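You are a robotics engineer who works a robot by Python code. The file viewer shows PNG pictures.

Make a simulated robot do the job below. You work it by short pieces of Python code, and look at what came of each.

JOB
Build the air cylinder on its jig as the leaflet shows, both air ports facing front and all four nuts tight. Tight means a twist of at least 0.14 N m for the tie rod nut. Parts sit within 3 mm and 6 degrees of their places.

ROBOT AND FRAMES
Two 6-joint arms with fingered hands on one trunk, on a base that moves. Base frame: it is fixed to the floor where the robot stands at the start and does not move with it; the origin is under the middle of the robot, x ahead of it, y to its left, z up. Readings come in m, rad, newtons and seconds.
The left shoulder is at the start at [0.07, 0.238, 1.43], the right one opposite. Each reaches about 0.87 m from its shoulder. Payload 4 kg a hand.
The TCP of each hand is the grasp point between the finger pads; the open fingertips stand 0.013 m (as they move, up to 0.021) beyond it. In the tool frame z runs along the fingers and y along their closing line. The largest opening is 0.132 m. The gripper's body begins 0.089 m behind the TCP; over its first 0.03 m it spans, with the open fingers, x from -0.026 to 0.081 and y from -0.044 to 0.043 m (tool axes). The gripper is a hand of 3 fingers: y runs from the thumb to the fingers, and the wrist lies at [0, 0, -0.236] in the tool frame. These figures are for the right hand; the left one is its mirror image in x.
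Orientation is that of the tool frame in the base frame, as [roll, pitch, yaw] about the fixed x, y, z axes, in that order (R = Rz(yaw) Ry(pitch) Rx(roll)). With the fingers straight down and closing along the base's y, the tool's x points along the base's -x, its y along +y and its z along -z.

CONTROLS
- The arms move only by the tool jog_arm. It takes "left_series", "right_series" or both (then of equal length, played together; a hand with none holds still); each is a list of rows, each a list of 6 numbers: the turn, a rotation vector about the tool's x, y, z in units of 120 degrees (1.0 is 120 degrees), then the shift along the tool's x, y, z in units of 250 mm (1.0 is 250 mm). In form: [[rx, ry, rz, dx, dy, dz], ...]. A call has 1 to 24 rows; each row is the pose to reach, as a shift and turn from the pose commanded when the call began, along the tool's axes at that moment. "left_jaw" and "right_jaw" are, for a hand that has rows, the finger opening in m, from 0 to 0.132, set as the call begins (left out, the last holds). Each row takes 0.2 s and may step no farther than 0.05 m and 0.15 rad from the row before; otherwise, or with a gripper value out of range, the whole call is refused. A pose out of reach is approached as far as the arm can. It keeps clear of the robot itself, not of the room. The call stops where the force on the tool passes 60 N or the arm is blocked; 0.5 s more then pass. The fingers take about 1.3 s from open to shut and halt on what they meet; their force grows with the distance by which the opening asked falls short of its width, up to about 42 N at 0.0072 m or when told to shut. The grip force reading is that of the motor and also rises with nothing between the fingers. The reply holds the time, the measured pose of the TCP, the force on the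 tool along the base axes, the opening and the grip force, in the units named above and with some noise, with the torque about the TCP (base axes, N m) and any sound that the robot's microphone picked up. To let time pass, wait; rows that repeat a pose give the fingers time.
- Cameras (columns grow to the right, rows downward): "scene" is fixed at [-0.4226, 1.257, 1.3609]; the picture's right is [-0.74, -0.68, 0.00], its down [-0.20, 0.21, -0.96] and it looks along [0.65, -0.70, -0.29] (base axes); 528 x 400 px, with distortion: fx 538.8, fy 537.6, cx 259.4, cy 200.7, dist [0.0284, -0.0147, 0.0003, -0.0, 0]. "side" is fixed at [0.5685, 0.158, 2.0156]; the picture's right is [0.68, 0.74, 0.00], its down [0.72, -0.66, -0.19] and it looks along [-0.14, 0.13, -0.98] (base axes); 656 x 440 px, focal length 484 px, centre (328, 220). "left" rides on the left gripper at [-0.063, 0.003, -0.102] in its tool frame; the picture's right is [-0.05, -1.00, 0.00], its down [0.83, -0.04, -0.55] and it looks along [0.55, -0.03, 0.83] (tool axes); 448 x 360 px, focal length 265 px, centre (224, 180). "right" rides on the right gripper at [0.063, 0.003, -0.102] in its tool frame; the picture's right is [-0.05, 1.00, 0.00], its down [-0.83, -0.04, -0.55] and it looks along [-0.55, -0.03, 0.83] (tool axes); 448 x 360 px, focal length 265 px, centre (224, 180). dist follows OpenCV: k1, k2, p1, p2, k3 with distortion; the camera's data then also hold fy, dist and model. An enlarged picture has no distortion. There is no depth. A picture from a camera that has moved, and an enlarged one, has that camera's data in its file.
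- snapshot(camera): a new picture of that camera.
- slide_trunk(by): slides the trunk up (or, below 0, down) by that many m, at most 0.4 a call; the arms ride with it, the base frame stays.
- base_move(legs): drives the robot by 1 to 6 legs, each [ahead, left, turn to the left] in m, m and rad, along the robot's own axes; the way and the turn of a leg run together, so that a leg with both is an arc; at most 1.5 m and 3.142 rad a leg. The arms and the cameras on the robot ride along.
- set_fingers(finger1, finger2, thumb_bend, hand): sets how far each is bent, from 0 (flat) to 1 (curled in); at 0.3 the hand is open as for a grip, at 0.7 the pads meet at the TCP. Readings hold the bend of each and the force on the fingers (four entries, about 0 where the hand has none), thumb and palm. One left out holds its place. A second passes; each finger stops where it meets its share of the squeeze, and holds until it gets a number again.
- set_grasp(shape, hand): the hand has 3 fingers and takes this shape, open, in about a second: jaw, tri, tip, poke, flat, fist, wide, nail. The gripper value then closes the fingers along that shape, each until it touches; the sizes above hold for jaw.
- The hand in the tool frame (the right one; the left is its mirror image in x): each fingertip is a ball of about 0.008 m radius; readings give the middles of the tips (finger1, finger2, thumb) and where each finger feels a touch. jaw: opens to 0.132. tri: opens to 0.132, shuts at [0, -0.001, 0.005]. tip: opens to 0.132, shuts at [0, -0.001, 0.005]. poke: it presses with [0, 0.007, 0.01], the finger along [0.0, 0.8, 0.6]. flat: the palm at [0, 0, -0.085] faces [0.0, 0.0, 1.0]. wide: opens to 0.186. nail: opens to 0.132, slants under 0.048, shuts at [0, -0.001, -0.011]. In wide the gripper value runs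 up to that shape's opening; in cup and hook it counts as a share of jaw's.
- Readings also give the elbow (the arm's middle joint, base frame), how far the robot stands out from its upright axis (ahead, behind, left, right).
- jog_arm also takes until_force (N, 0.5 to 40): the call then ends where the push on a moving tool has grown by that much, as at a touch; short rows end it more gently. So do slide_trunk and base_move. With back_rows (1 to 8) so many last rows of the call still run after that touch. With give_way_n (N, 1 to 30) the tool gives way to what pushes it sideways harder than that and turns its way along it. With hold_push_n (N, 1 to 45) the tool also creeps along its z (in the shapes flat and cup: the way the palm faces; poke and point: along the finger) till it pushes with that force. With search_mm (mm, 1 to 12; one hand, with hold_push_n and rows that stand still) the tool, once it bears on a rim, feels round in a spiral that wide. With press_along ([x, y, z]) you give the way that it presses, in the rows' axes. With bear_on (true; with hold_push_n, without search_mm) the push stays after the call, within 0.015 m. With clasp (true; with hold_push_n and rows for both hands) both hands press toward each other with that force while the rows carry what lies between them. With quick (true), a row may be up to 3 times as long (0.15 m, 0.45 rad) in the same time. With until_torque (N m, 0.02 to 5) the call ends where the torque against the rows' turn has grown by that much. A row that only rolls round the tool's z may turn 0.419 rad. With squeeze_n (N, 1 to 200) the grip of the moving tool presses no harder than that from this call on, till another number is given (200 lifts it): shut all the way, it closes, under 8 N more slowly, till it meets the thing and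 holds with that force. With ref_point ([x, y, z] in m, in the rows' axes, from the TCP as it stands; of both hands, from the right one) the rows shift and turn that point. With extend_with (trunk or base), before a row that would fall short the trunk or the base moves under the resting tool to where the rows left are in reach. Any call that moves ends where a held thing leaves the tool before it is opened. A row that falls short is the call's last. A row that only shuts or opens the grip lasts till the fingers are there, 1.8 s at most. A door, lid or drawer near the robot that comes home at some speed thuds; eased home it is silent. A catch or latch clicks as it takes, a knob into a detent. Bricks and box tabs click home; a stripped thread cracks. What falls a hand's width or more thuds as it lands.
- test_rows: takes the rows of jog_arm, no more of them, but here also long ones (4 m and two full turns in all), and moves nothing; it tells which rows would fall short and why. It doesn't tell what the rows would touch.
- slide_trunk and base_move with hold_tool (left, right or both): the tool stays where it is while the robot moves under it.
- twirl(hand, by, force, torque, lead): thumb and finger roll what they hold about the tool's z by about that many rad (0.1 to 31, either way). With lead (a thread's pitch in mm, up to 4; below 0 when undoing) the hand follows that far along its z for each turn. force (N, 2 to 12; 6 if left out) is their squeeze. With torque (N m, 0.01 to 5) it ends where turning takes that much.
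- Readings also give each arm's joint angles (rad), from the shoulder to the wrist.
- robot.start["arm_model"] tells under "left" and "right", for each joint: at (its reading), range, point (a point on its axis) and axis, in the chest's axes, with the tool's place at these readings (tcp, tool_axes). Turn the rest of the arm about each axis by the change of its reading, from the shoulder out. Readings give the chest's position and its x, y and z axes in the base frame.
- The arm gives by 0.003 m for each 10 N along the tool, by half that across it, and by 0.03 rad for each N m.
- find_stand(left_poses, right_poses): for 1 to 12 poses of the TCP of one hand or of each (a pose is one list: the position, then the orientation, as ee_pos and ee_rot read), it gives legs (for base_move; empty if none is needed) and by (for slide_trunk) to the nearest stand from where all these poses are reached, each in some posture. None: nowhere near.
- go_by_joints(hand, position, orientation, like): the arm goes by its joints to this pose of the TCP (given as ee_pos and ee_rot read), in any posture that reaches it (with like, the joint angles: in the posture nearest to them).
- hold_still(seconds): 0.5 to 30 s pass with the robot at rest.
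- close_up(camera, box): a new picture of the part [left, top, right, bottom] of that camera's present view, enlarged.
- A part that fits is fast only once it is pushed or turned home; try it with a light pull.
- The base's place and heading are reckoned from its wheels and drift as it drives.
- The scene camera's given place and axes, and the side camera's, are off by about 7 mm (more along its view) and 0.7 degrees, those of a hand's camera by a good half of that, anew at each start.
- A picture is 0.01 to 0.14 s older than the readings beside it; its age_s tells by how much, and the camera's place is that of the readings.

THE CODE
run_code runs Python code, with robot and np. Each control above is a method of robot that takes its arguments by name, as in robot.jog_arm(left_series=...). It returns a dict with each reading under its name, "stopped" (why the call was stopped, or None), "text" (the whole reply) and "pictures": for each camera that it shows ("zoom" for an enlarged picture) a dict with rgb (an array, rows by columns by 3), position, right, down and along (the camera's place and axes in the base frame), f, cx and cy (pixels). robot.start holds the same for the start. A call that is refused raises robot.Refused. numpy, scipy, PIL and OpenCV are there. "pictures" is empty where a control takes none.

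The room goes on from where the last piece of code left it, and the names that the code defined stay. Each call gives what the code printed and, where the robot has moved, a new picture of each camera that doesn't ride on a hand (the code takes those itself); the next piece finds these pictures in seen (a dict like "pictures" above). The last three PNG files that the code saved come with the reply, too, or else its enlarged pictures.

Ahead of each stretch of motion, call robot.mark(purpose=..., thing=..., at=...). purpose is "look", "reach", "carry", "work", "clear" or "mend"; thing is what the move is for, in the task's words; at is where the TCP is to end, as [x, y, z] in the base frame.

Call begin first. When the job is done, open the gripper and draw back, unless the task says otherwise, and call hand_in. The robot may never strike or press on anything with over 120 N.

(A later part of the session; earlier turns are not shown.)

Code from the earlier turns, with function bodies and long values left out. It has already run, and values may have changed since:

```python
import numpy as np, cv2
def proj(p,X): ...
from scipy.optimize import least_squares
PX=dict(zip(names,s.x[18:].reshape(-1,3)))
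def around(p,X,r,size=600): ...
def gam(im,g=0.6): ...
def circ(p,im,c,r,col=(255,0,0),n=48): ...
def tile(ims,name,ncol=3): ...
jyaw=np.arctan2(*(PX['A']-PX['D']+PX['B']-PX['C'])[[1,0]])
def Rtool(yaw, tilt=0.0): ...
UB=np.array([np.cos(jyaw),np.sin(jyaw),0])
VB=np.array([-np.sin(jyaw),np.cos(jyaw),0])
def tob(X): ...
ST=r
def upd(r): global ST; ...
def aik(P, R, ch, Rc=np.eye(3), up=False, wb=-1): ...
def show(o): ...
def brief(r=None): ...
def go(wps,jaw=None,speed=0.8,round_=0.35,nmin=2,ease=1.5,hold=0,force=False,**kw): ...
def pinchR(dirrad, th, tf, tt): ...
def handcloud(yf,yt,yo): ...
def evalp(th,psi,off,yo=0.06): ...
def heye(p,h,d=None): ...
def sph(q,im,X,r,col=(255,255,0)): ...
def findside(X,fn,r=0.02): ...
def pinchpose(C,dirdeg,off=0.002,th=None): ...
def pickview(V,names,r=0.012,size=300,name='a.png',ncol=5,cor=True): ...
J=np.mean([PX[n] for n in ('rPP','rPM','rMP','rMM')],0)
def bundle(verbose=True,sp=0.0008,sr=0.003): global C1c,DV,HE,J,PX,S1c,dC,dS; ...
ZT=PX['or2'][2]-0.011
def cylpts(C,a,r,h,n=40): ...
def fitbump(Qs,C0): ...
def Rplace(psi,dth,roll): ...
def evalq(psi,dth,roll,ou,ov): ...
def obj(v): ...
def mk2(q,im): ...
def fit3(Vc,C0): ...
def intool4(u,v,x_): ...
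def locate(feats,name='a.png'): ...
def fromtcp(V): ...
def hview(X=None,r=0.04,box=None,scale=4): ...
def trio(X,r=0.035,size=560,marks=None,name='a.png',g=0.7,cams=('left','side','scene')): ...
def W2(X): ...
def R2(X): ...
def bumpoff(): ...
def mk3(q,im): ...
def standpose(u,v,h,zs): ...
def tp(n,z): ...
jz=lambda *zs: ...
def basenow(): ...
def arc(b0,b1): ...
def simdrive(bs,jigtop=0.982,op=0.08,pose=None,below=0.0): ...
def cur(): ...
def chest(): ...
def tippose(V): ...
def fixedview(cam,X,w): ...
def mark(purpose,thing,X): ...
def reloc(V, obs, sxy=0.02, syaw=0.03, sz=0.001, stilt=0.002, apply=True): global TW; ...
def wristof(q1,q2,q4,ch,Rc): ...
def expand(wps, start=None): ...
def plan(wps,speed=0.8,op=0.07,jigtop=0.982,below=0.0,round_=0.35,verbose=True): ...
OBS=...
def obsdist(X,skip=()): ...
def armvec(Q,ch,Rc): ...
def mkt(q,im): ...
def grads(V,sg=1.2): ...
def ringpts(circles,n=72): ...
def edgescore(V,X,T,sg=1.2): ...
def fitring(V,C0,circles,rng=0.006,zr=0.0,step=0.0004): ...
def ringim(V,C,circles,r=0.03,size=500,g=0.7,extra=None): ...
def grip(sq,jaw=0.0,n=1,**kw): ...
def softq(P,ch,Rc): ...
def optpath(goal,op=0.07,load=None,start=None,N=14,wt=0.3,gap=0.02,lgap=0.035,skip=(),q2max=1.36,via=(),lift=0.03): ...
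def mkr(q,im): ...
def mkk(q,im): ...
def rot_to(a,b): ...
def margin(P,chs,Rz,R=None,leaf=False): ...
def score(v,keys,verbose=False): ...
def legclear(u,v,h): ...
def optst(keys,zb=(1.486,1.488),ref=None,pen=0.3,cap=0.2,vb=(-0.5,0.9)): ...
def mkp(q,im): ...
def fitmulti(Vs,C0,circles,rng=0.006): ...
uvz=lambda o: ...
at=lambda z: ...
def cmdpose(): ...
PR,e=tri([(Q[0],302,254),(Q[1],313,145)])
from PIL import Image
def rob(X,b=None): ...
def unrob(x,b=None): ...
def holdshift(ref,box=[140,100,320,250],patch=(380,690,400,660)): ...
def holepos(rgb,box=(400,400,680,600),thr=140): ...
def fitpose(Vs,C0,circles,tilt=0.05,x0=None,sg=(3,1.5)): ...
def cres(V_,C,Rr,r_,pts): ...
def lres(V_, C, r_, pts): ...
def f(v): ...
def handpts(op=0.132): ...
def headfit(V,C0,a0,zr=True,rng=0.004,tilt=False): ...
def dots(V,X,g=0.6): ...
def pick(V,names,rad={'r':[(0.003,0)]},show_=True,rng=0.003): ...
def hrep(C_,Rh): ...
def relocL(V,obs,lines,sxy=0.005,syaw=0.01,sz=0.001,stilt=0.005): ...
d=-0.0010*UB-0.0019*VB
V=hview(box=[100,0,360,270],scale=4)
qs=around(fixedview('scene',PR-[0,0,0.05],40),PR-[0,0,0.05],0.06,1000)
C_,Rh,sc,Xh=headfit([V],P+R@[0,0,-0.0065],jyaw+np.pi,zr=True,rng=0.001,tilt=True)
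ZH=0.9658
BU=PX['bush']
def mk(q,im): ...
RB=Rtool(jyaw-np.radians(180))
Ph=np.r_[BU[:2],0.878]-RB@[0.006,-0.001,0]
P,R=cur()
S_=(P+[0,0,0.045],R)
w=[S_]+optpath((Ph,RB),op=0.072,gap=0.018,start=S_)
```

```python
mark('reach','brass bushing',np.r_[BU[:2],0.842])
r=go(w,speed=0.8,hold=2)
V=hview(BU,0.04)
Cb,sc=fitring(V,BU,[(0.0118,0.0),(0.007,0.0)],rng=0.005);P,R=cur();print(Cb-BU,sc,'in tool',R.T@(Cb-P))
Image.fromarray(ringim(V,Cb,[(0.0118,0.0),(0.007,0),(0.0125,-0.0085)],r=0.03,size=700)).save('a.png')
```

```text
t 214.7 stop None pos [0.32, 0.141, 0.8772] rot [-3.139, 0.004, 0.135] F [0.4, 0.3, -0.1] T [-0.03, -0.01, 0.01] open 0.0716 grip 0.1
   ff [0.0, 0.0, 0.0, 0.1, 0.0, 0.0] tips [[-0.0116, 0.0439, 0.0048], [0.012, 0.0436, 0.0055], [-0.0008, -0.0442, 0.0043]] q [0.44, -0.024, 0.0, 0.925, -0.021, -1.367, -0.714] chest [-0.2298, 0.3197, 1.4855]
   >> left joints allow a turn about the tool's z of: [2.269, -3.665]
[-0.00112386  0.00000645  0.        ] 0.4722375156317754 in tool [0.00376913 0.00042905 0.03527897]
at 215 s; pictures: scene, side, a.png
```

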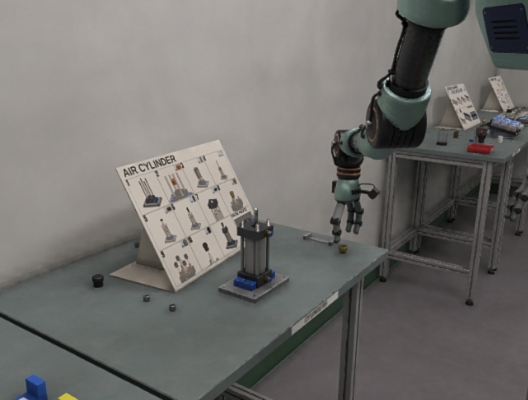

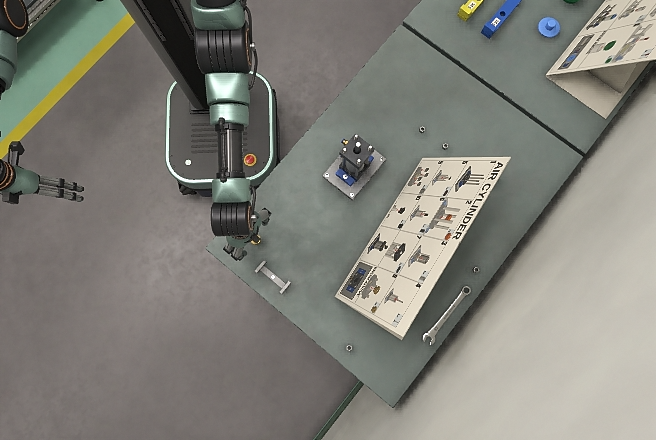

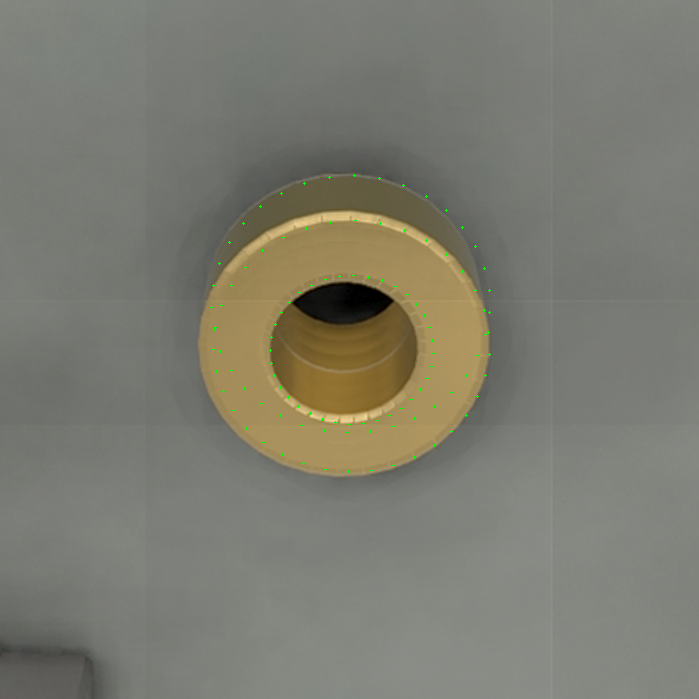

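```python
BC=[(0.0124,-0.0006),(0.0064,-0.0006)]
Cb,sc=fitring(V,BU,BC,rng=0.004);print(Cb-BU,sc)
Pg=np.r_[Cb[:2],0.8425]-RB@[0.0058,-0.0005,0]
r=go([(Pg,RB)],speed=0.25,ease=1,hold=1,until_force=4)
V=hview(BU,0.045)
C_,sc=fitring(V,Cb,BC,rng=0.004);P,R=cur();print(C_-Cb,sc,'in tool',R.T@(C_-P))
Image.fromarray(ringim(V,C_,BC+[(0.0124,-0.0087)],r=0.045,size=900)).save('a.png')
```

```text
[-0.00082052 -0.00060572  0.        ] 0.8575420560803286
t 216.5 stop None pos [0.3201, 0.1379, 0.8454] rot [3.139, 0.0, 0.134] F [0.7, -0.1, 0.5] T [-0.02, -0.01, 0.01] open 0.0716 grip 0.1
   ff [0.0, 0.0, 0.0, 0.1, 0.0, 0.0] tips [[-0.0116, 0.0439, 0.0048], [0.012, 0.0436, 0.0055], [-0.0008, -0.0442, 0.0043]] q [0.508, -0.028, 0.0, 0.705, -0.024, -1.21, -0.707] chest [-0.2298, 0.3198, 1.4855]
   >> left joints allow a turn about the tool's z of: [2.269, -3.665]
[0.00176581 0.00063558 0.        ] 0.6750522402825069 in tool [ 0.0059952  -0.00249241  0.00348831]
at 216 s; pictures: scene, side, a.png
```

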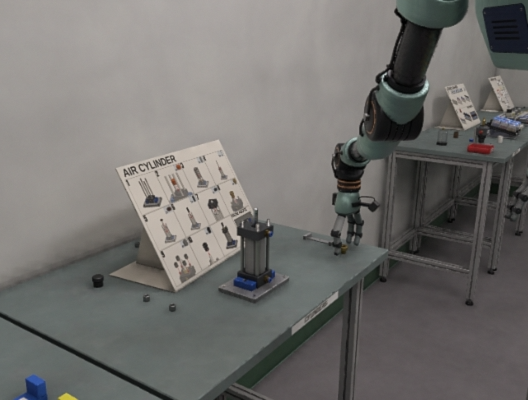

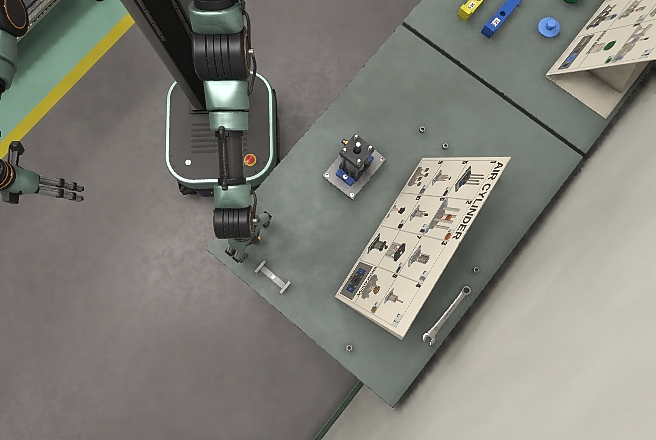

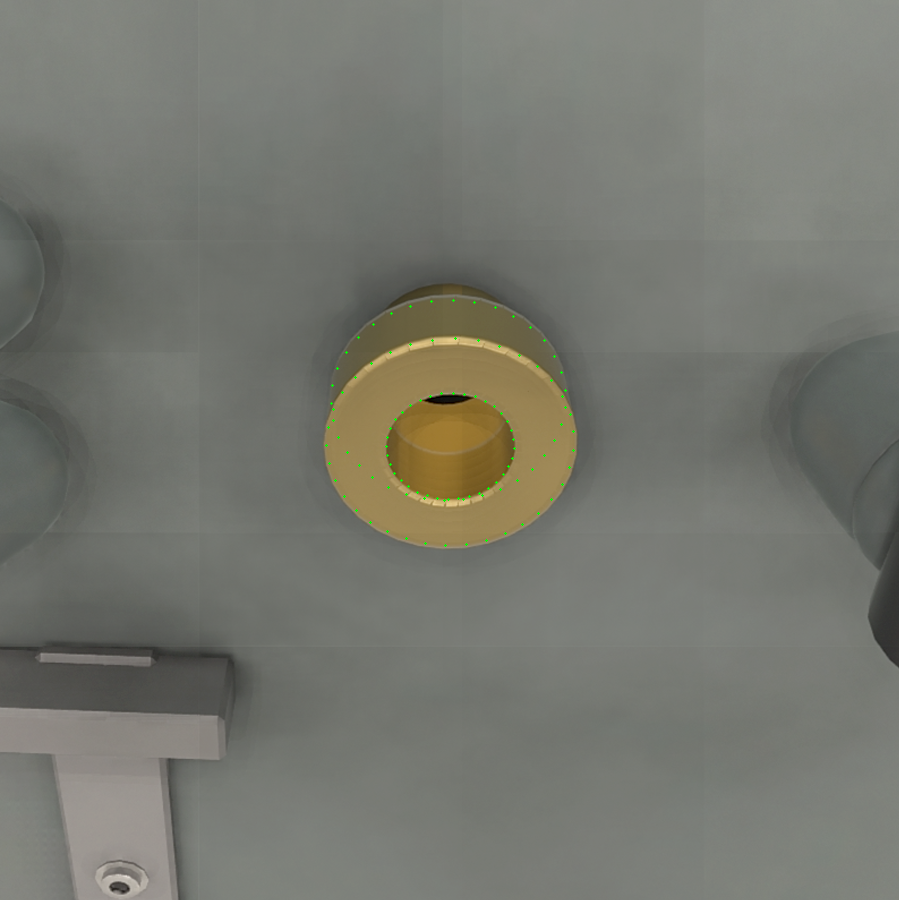

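```python
r=upd(robot.jog_arm(left_series=[[0,0,0,0,-0.0018/0.25,0.0026/0.25]]*2));brief()
V=hview(BU,0.03);C_,sc=fitring(V,Cb,BC,rng=0.004,zr=0.002);P,R=cur();x_=R.T@(C_-P);print(sc,'in tool',x_)
if abs(x_[0]-0.0058)<0.0018 and abs(x_[1]+0.0005)<0.002 and -0.002<x_[2]<0.0025:
    r=upd(robot.set_fingers(hand='left',finger2=0.8,thumb_bend=0.8));brief();print(ST.get('left_touch'),ST['left_bend'])
    V=hview(BU,0.045);C_,sc=fitring(V,C_,BC,rng=0.004,zr=0.002);P,R=cur();print(sc,'in tool',R.T@(C_-P))
Image.fromarray(ringim(V,C_,BC+[(0.0124,-0.0087)],r=0.045,size=900)).save('a.png')
```

```text
t 217.2 stop None pos [0.3197, 0.1392, 0.8405] rot [3.139, 0.002, 0.134] F [-0.2, -0.6, 0.8] T [0.0, 0.04, 0.01] open 0.0716 grip 0.0
   ff [0.0, 0.0, 0.0, 0.0, 0.0, 0.0] tips [[-0.0116, 0.0439, 0.0048], [0.012, 0.0436, 0.0055], [-0.0008, -0.0442, 0.0043]] q [0.51, -0.026, 0.0, 0.691, -0.021, -1.197, -0.709] chest [-0.2298, 0.3199, 1.4855]
   >> left joints allow a turn about the tool's z of: [2.269, -3.665]
0.8902490990945751 in tool [ 0.00469041 -0.00047976 -0.00144585]
t 218.4 stop None pos [0.3197, 0.1394, 0.8405] rot [3.139, 0.0, 0.134] F [1.0, 0.4, 0.0] T [0.01, 0.03, 0.01] open 0.0459 grip 1.9
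   ff [0.0, 1.6, 0.0, 0.0, 1.5, 0.0] tips [[-0.0116, 0.0439, 0.0048], [0.012, 0.0225, 0.0016], [0.0005, -0.0158, 0.0017]] q [0.51, -0.026, 0.0, 0.691, -0.021, -1.197, -0.709] chest [-0.2298, 0.3198, 1.4855]
[None, [0.0097, 0.0147, 0.0017], [0.0019, -0.0085, 0.0022]] [0.48, 0.63, 0.64]
0.8183839980183709 in tool [ 0.00504138  0.0040119  -0.00165032]
at 218 s; pictures: scene, side, a.png
```

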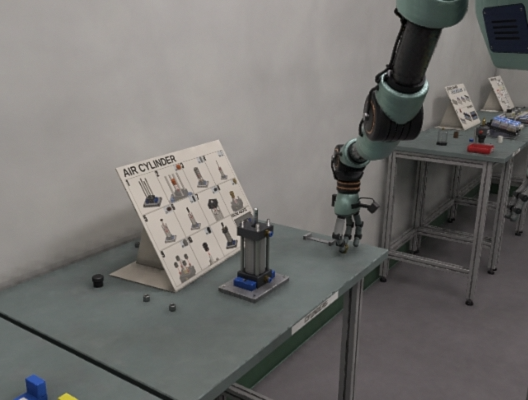

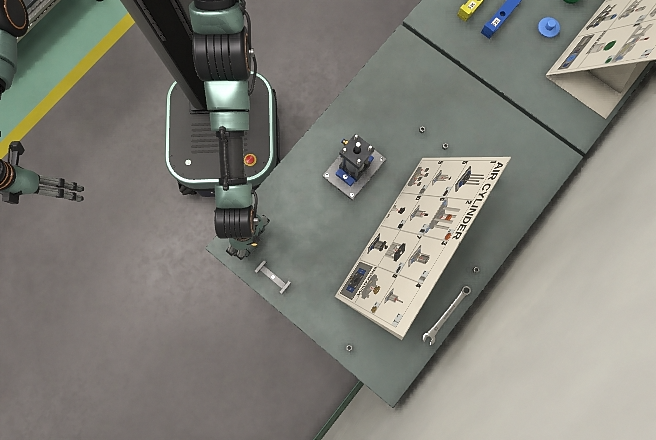

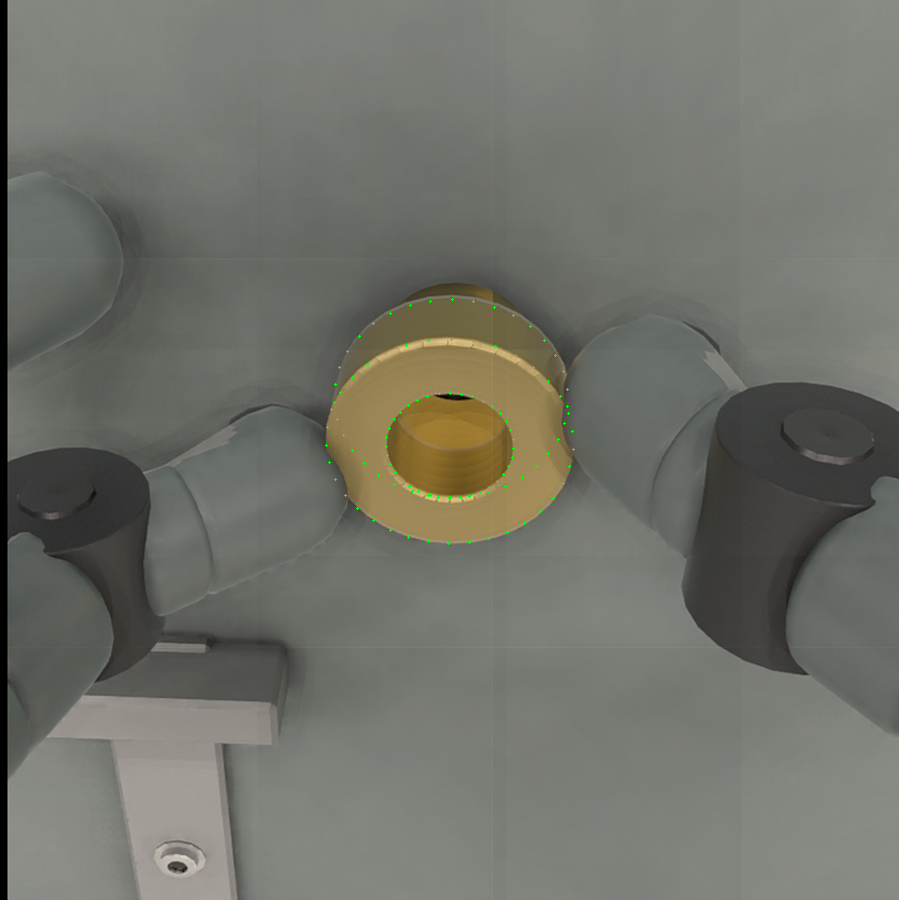

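```python
r=upd(robot.hold_still(seconds=0.5));brief();print(ST.get('left_touch'),ST['left_bend'])
if ST['left_finger forces'][1]<3:
    r=upd(robot.set_fingers(hand='left',finger2=0.8,thumb_bend=0.8));brief();print(ST.get('left_touch'),ST['left_bend'])
V=hview(BU,0.045);C_,sc=fitring(V,C_,BC,rng=0.003,zr=0.002);P,R=cur();print(sc,'in tool',R.T@(C_-P))
Image.fromarray(ringim(V,C_,BC+[(0.0124,-0.0087)],r=0.03,size=700)).save('a.png')
```

```text
t 218.9 stop None pos [0.3198, 0.1393, 0.8405] rot [3.139, 0.0, 0.134] F [-0.4, 0.2, 0.2] T [-0.02, -0.01, -0.02] open 0.043 grip 6.0
   ff [0.0, 5.7, 0.0, 0.0, 5.9, 0.0] tips [[-0.0116, 0.0439, 0.0048], [0.012, 0.0225, 0.0016], [-0.0002, -0.0133, 0.002]] q [0.51, -0.026, 0.0, 0.691, -0.021, -1.197, -0.709] chest [-0.2298, 0.3198, 1.4855]
[None, [0.01, 0.0174, 0.0022], [0.0016, -0.0061, 0.0017]] [0.48, 0.62, 0.66]
0.7987190604156456 in tool [ 0.00502193  0.00587878 -0.00154165]
at 219 s; pictures: scene, side, a.png
```

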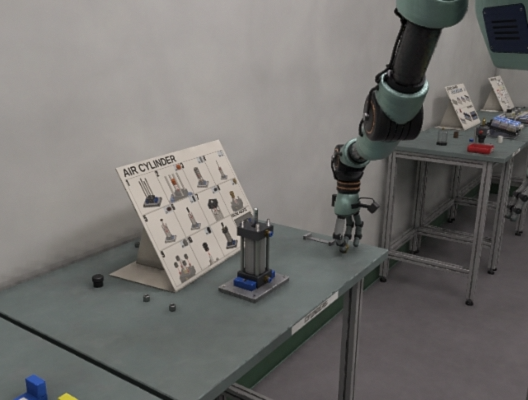

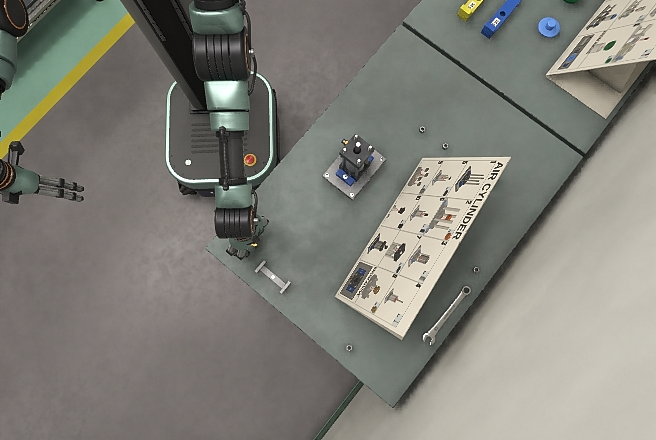

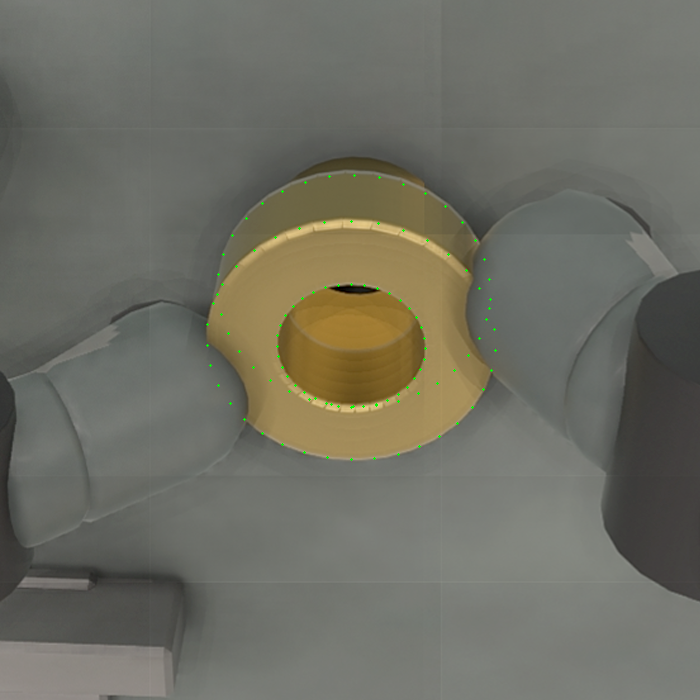

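```python
OBS.pop('bush',None)
P,R=cur();bl=R.T@(C_-P)
load=np.array([[bl[0],bl[1],0.008,0.012]])
S_=(P+[0,0,0.03],RB);RB2=Rtool(jyaw-np.radians(185))
qs=around(fixedview('scene',PR,30),PR,0.03,600)
Ph=np.r_[J[:2]-0.0003*VB[:2],1.036]-RB2@np.r_[bl[:2],0]
w=[S_]+optpath((Ph,RB2),op=0.05,load=load,gap=0.018,start=S_)
mark('carry','brass bushing',np.r_[Ph[:2],0.977])
r=go(w,speed=0.6,ease=2,hold=2);print(ST.get('left_touch'))
V=hview(box=[120,30,320,240],scale=4.5);im=gam(V['rgb'],0.6).copy()
for k_ in ('rMM','rMP','rPP','rPM','rodtop'):
    c=proj(V,PX[k_]);cv2.circle(im,(int(c[0]),int(c[1])),4,(255,0,0),1)
Image.fromarray(im).save('a.png')
qs=around(fixedview('scene',PR,30),PR,0.04,900);Image.fromarray(gam(qs['rgb'],0.7)).save('b.png')
```

```text
opt: leaf 0.205 obs [0.028 0.044 0.06  0.077 0.093 0.11  0.105 0.088 0.071 0.057 0.043 0.037 0.024 0.018 0.017 0.009] q2max 1.17 q6max 1.78 tiltmax 1.0
  uvz [[0.078, 0.092, 0.87], [0.09, 0.129, 0.903], [0.1, 0.168, 0.936], [0.109, 0.209, 0.968], [0.117, 0.25, 0.997], [0.124, 0.292, 1.021], [0.133, 0.334, 1.036], [0.143, 0.378, 1.039]]
t 223.4 stop None pos [0.349, 0.455, 1.0371] rot [3.139, -0.003, 0.046] F [-0.2, -0.4, -0.8] T [0.02, 0.0, 0.01] open 0.0432 grip 5.4
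   ff [0.0, 5.4, 0.0, 0.1, 5.6, 0.0] tips [[-0.0116, 0.0439, 0.0048], [0.012, 0.0225, 0.0016], [0.0001, -0.013, 0.0033]] q [-0.379, 1.211, 0.0, 1.864, 1.121, -1.302, -0.531] chest [-0.2302, 0.3199, 1.4851]
   >> left joints allow a turn about the tool's z of: [2.443, -3.491]
[None, [0.0101, 0.018, 0.0021], [0.0021, -0.0073, 0.0027]]
at 223 s; pictures: scene, side, a.png, b.png
```

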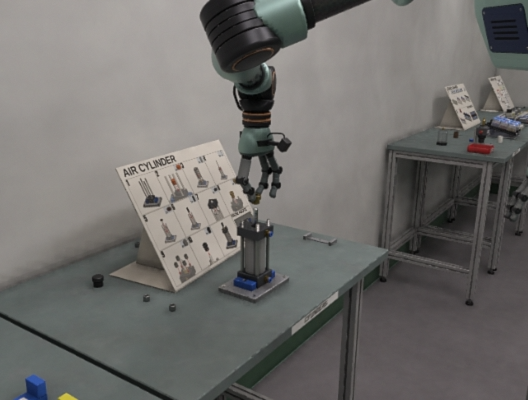

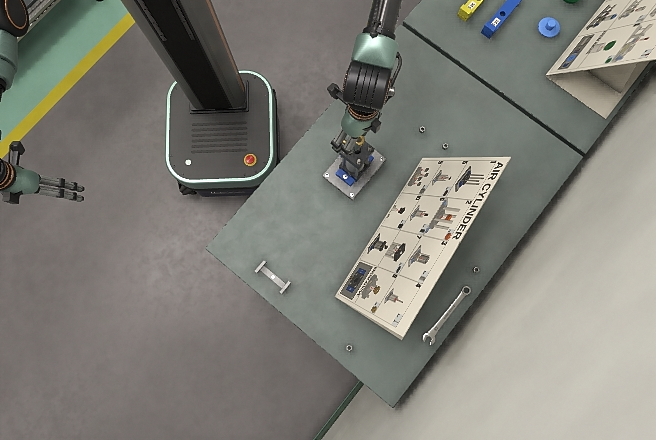

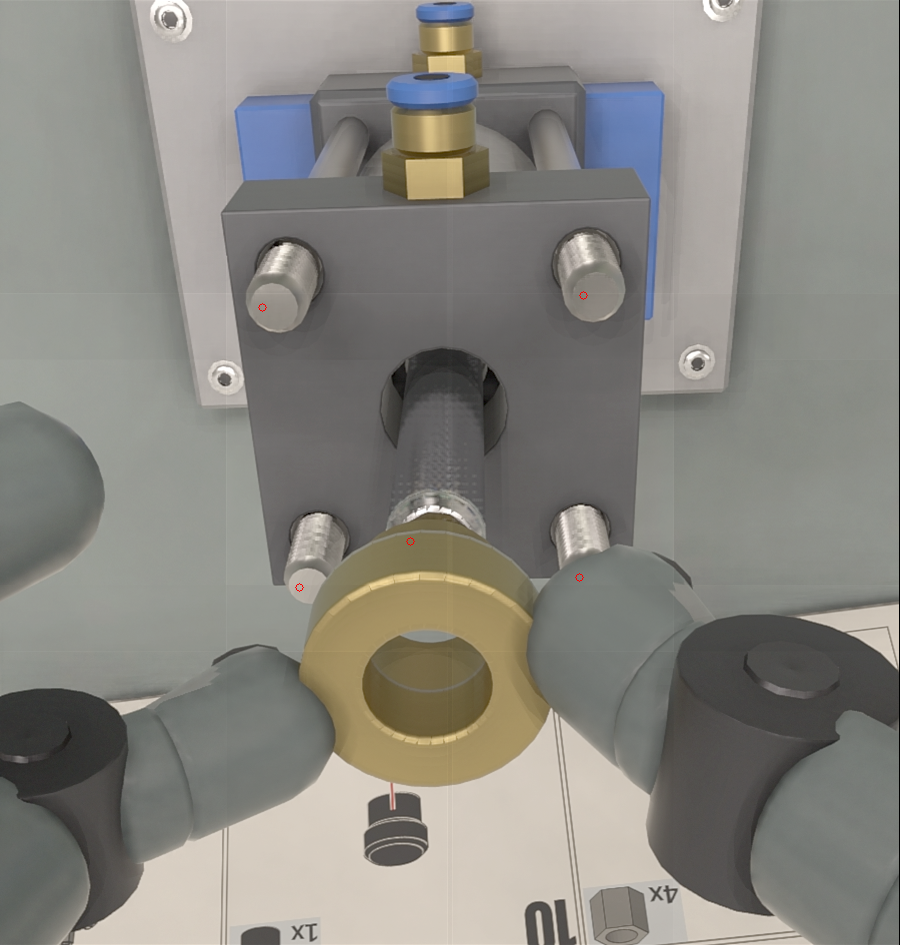

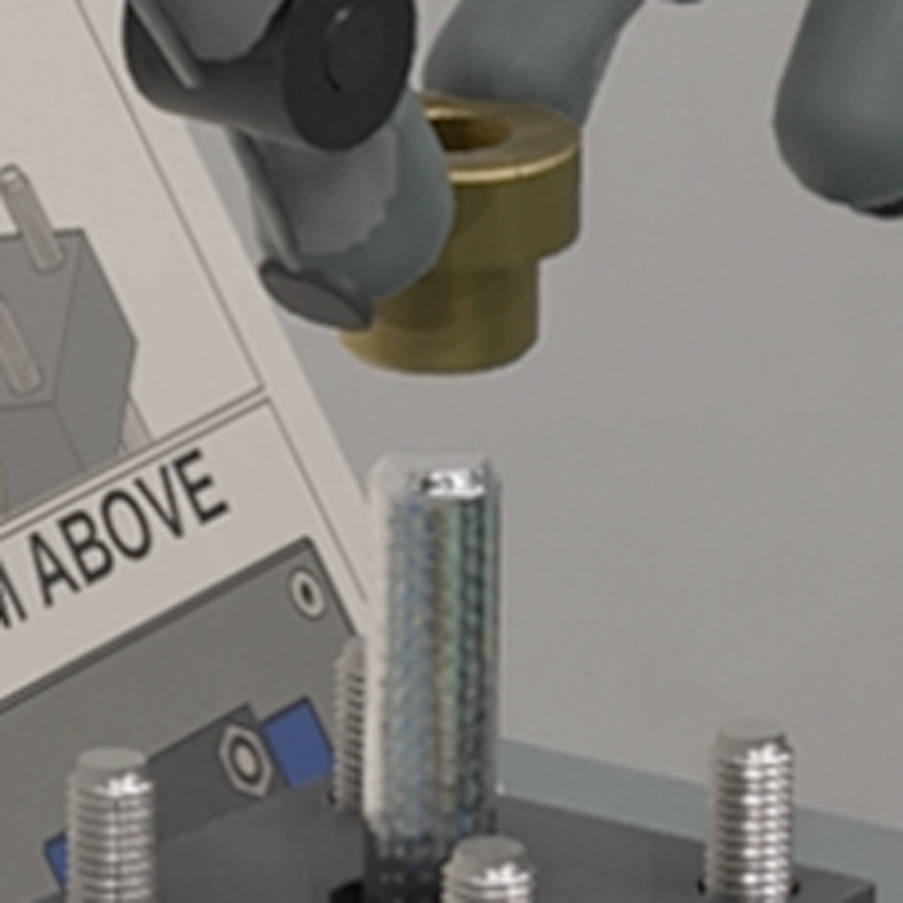

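```python
P,R=cur();e=tob(cmdpose()[0])-tob(P);print(e*1000)
DESC=np.array([0.0002,-0.0013,0.0012])
dv=np.array([0,0.00035,0])-(e-DESC)*[1,1,0];print('shift',dv*1000)
d=dv[0]*UB+dv[1]*VB
r=go([(P+d-[0,0,0.002],R),(P+d-[0,0,0.008],R)],speed=0.05,ease=0,round_=0.01,until_force=2.5,hold=1)
print((tob(cur()[0])-tob(P))*1000,ST.get('left_touch'))
V=hview(box=[160,80,290,220],scale=6);qs=around(fixedview('scene',PR,22),PR+[0,0,0.004],0.028,840)
tile([gam(V['rgb'],0.6),gam(qs['rgb'],0.7)],'a.png')
```

```text
cmd-meas mm [-0.2 -0.9 -0.4] mrad [ 3.7  2.1 -3.2] rms 0.84
[-0.28947843 -0.89625923 -0.41021315]
shift [ 0.48947843 -0.05374077  0.        ]
t 224.5 stop None pos [0.3494, 0.4554, 1.0286] rot [3.139, -0.003, 0.046] F [0.3, -0.2, -0.8] T [0.01, -0.01, 0.01] open 0.0432 grip 5.3
   ff [0.1, 5.3, 0.0, 0.1, 5.5, 0.0] tips [[-0.0116, 0.0439, 0.0048], [0.012, 0.0225, 0.0016], [0.0001, -0.013, 0.0033]] q [-0.36, 1.161, 0.0, 1.845, 1.084, -1.326, -0.557] chest [-0.2303, 0.32, 1.4851]
   >> left joints allow a turn about the tool's z of: [2.443, -3.491]
[ 0.4495835   0.34332881 -8.5       ] [None, [0.0102, 0.0172, 0.0019], [0.0023, -0.0073, 0.0021]]
at 225 s; pictures: scene, side, a.png
```

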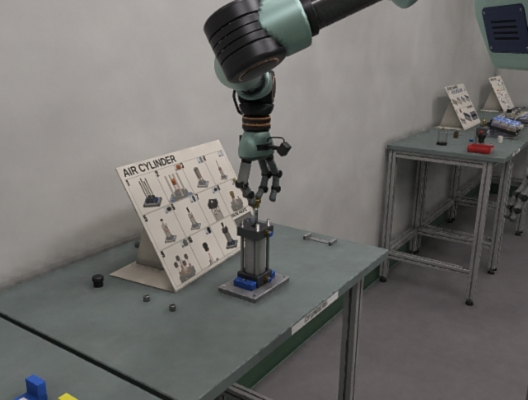

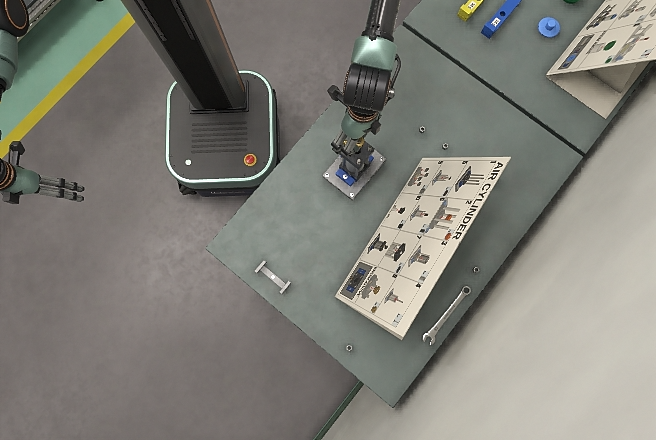

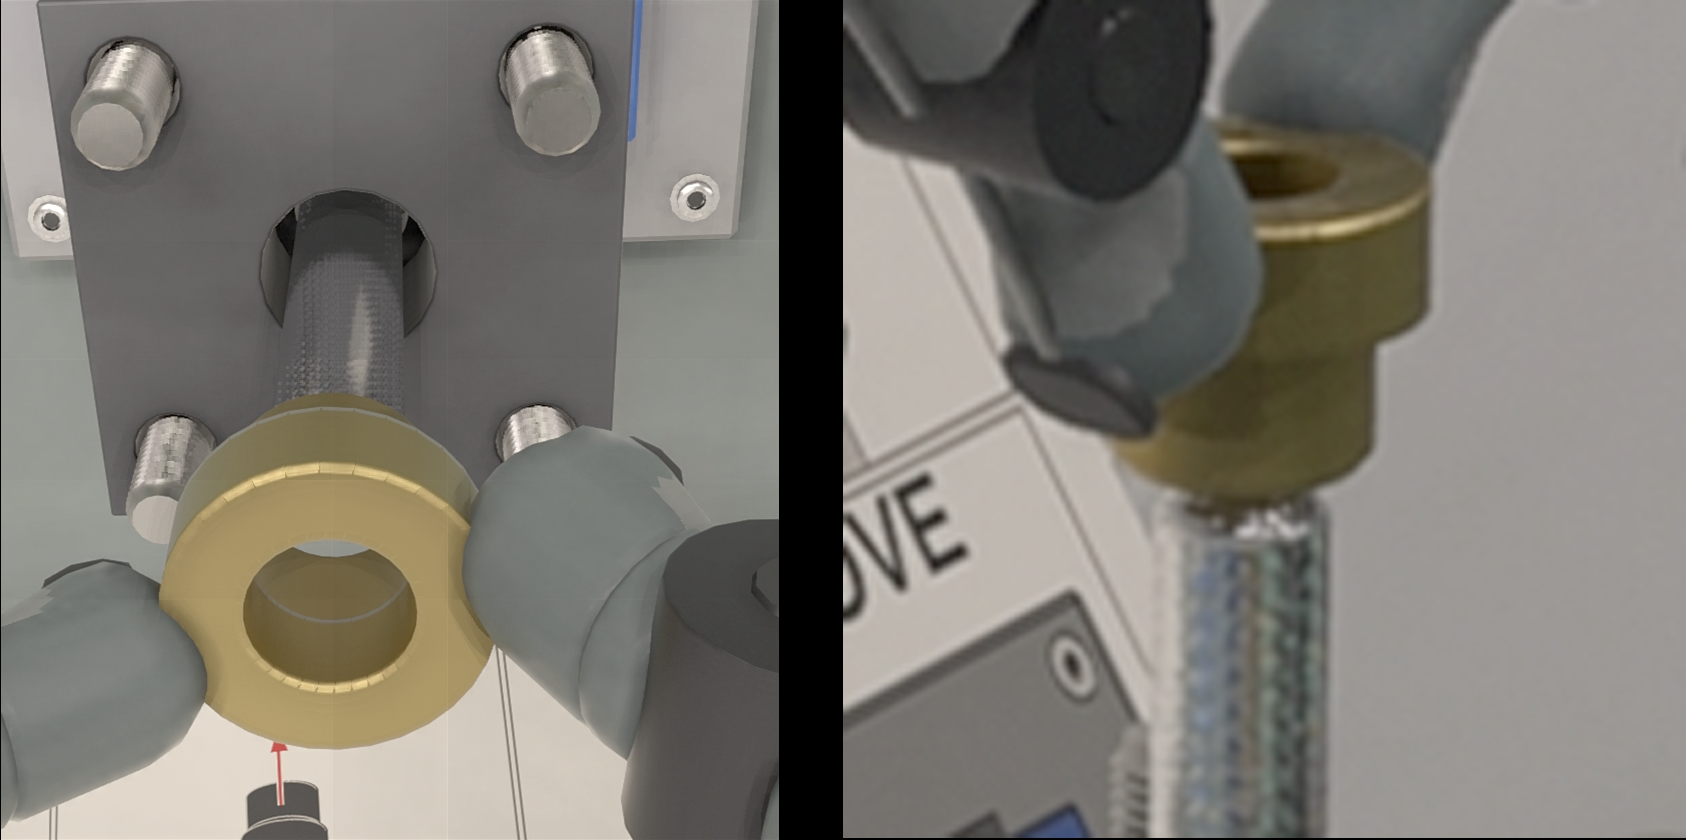

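```python
P,R=cur()
r=go([(np.r_[P[:2],0.980],R)],speed=0.05,ease=0,until_force=3)
print((tob(cur()[0])-tob(P))*1000,ST.get('left_touch'))
V=hview(box=[130,80,310,260],scale=4.6);qs=around(fixedview('scene',PR-[0,0,0.025],30),PR-[0,0,0.025],0.042,840)
tile([gam(V['rgb'],0.6),gam(qs['rgb'],0.7)],'a.png')
```

```text
t 229.2 stop None pos [0.3493, 0.4556, 0.9806] rot [3.139, -0.003, 0.046] F [0.3, 0.9, -0.5] T [0.0, 0.0, -0.02] open 0.0432 grip 5.4
   ff [0.0, 5.4, 0.0, 0.0, 6.0, 0.0] tips [[-0.0116, 0.0439, 0.0048], [0.012, 0.0225, 0.0016], [0.0001, -0.013, 0.0033]] q [-0.281, 0.934, 0.0, 1.728, 0.904, -1.381, -0.688] chest [-0.2304, 0.32, 1.4851]
   >> left joints allow a turn about the tool's z of: [2.269, -3.665]
[ -0.07255037   0.21150992 -48.        ] [None, [0.0101, 0.0168, 0.002], [0.0025, -0.0068, 0.0028]]
at 229 s; pictures: scene, side, a.png
```

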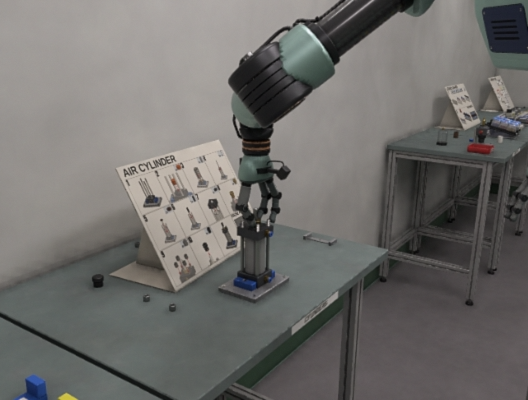

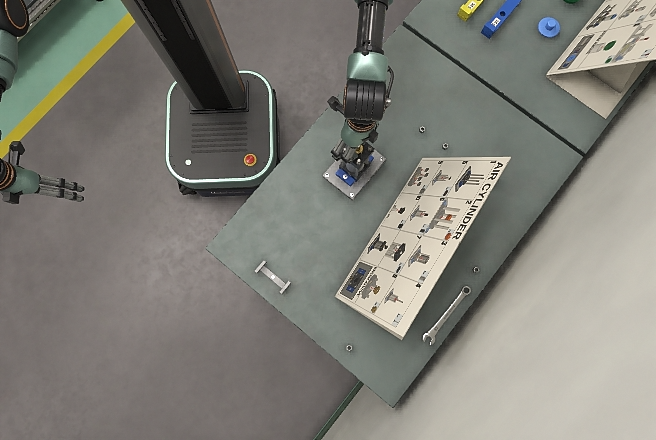

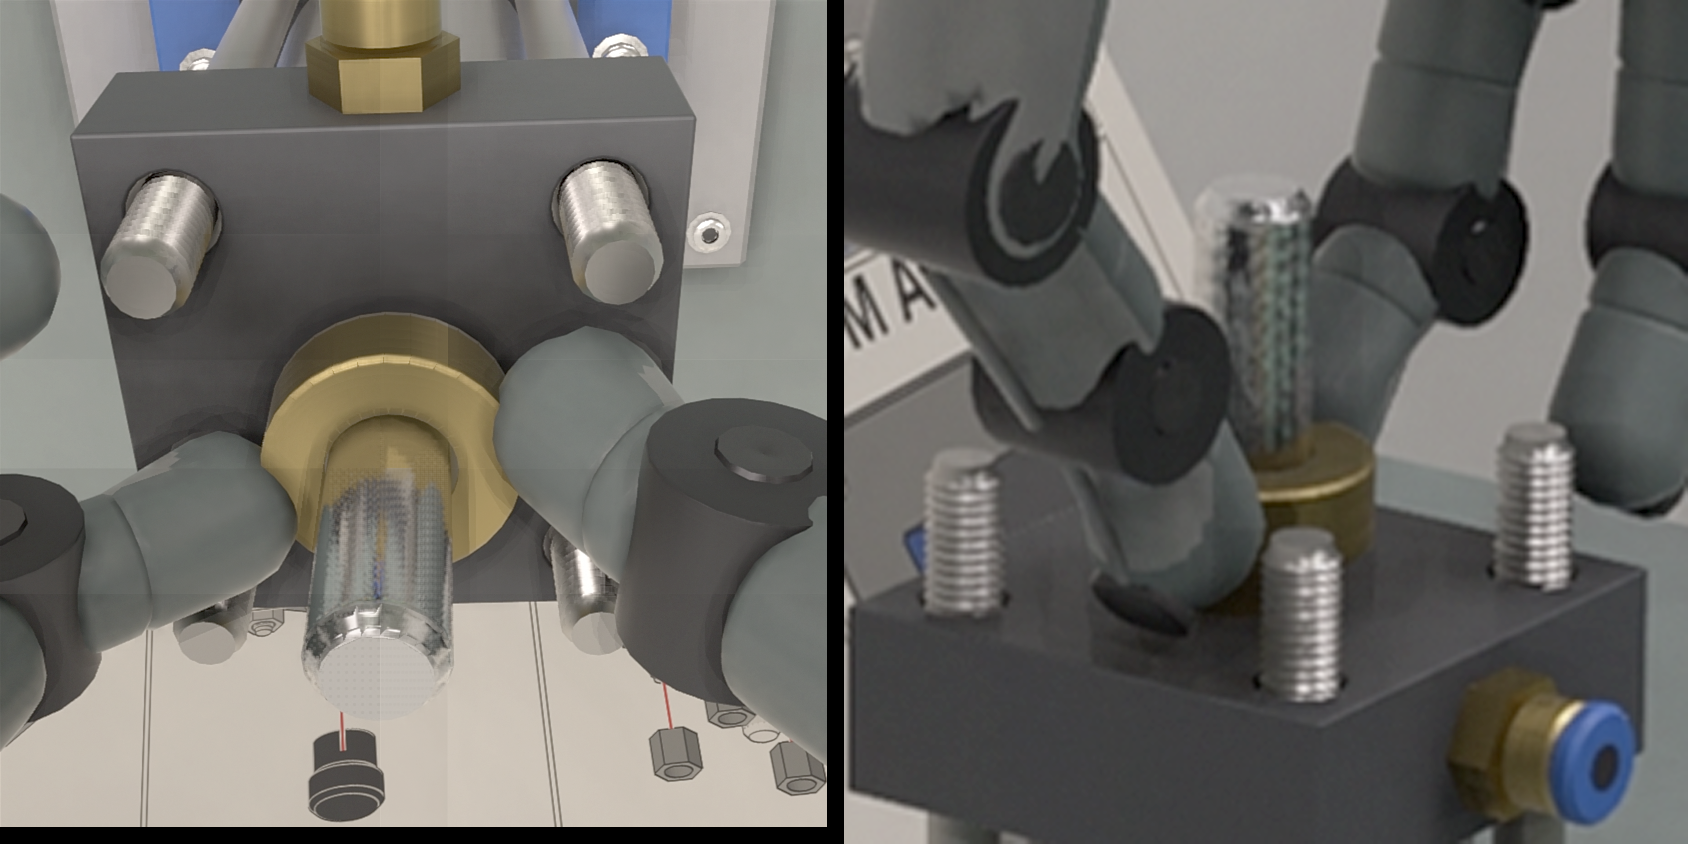

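```python
mark('clear','brass bushing',cur()[0])
r=upd(robot.set_fingers(hand='left',finger2=0.585,thumb_bend=0.615));brief();print(ST.get('left_touch'),ST['left_bend'])
V=hview(box=[130,80,310,260],scale=4.6);qs=around(fixedview('scene',PR-[0,0,0.025],30),PR-[0,0,0.025],0.042,840)
tile([gam(V['rgb'],0.6),gam(qs['rgb'],0.7)],'a.png')
```

```text
t 230.4 stop None pos [0.3494, 0.4555, 0.9804] rot [3.139, -0.003, 0.046] F [0.2, -0.9, -0.5] T [0.02, -0.02, -0.01] open 0.0537 grip 0.1
   ff [0.0, 0.1, 0.0, 0.0, 0.0, 0.0] tips [[-0.0116, 0.0439, 0.0048], [0.012, 0.0258, 0.0036], [0.0004, -0.0242, 0.0038]] q [-0.281, 0.932, 0.0, 1.728, 0.902, -1.381, -0.688] chest [-0.2305, 0.3199, 1.4851]
None [0.48, 0.6, 0.61]
at 230 s; pictures: scene, side, a.png
```

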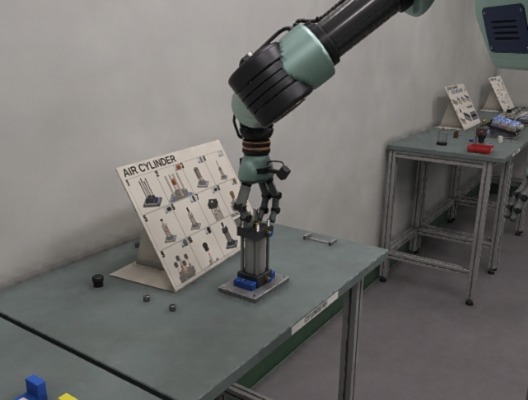

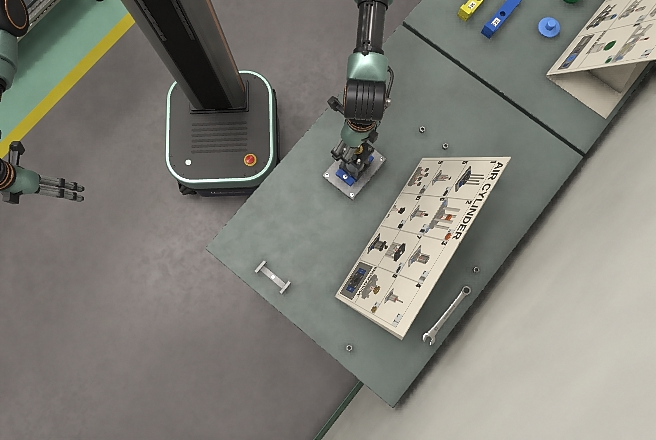

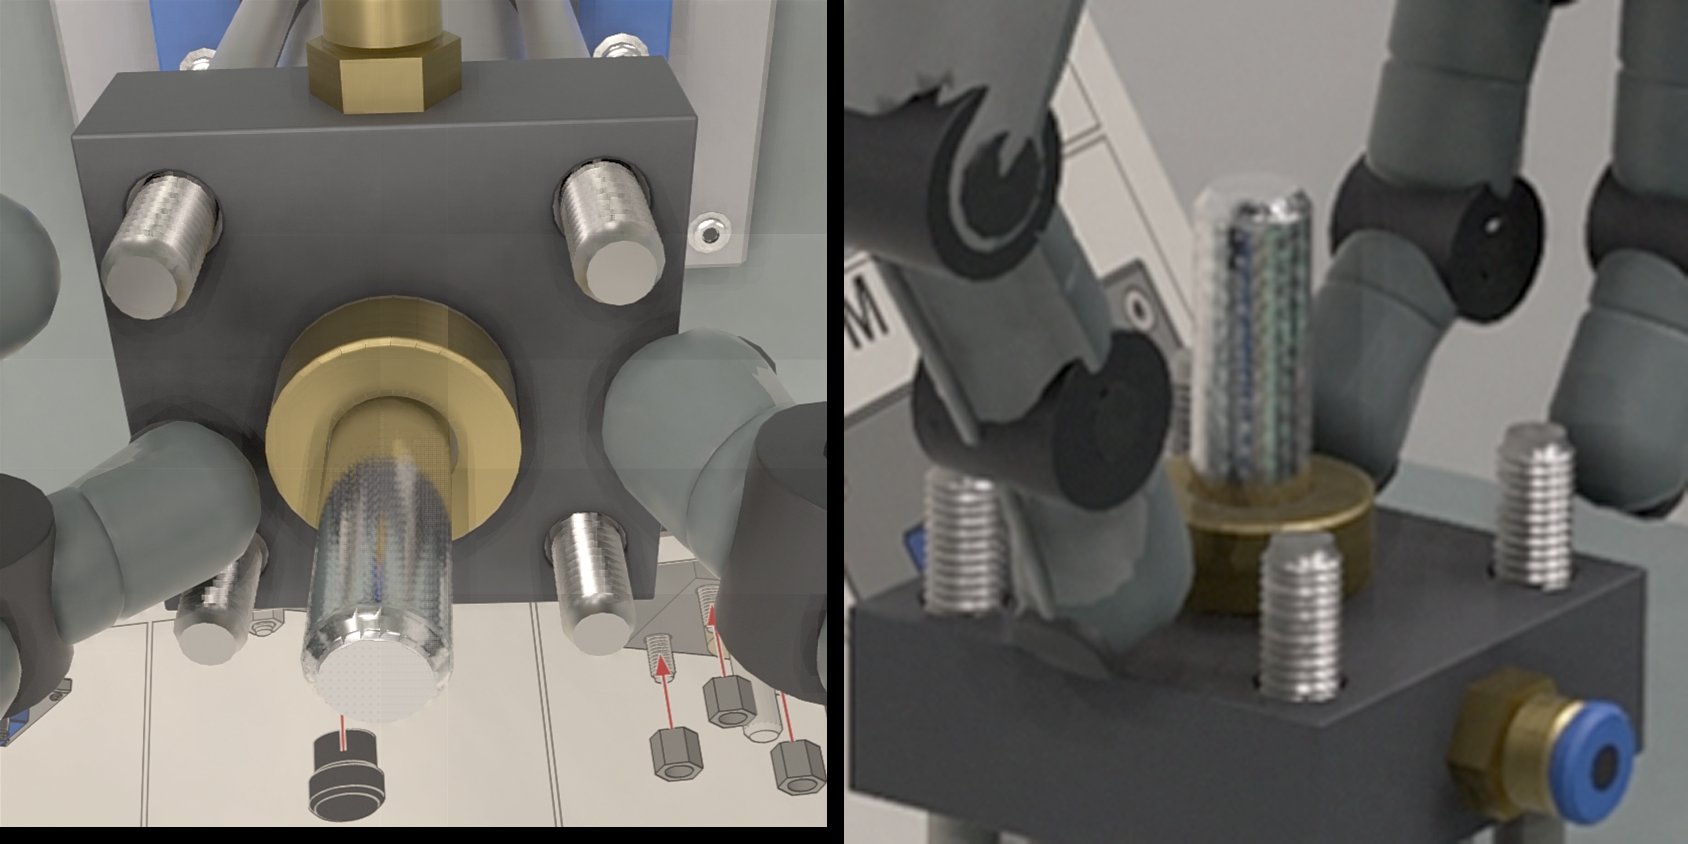

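```python
Vc=reloc(V,[('rMM',141,287),('rMP',622,273),('rPP',600,630),('rPM',210,641)],sxy=0.005,syaw=0.01,sz=0.001,stilt=0.004,apply=False)
Cb,scs=fitmulti([Vc,qs],np.r_[J[:2],0.977],[(0.0124,-0.0006,(jyaw+np.pi-1.2,jyaw+np.pi+1.2)),(0.0124,-0.0006,(jyaw-np.pi/2-0.9,jyaw+0.0))],rng=0.003);print(Cb,tob(Cb)-tob(J),scs)
o=np.array([844,0])
for nm,pts,r_ in (('flange top edge',[(1250,531),(1376,492)],0.0124),('flange bottom edge',[(1225,612),(1360,592)],0.0124)):
    s=least_squares(lambda z:cres(qs,np.r_[J[:2],z],np.eye(3),r_,np.array(pts[:1])-o),[0.975],x_scale=0.001);print(nm,s.x)
for nm,px in (('rMP',(1301,683)),('rMM',(1535,575)),('rPP',(965,598))):
    s=least_squares(lambda z:proj(qs,np.r_[PX[nm][:2],z])[1]-px[1],[0.97],x_scale=0.001);print('cap top at',nm,s.x, 'tie top px',proj(qs,PX[nm]).round(0)+o)
tile([ringim(Vc,Cb,[(0.0124,-0.0006),(0.0124,-0.0087)],r=0.025,size=600),ringim(qs,Cb,[(0.0124,-0.0006),(0.0124,-0.0087)],r=0.025,size=600)],'a.png')
```

```text
reloc [-0.0003, -0.0019, -0.0004, 0.0007, -0.0048, 0.0027] sd [0.0002, 0.0001, 0.0003, 0.0036, 0.0035, 0.0027] res [[2.3, -0.4], [-2.0, -1.4], [0.9, 1.3], [-1.2, 0.8]]
[0.34774896 0.44058363 0.97713875] [ 0.00004543 -0.00030326 -0.0038827 ] [0.86, 0.62]
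flange top edge [0.97661053]
flange bottom edge [0.96799027]
cap top at rMP [0.9664567] tie top px [1306.  542.]
cap top at rMM [0.96622908] tie top px [1538.  437.]
cap top at rPP [0.96675237] tie top px [967. 462.]
at 230 s; pictures: a.png
```

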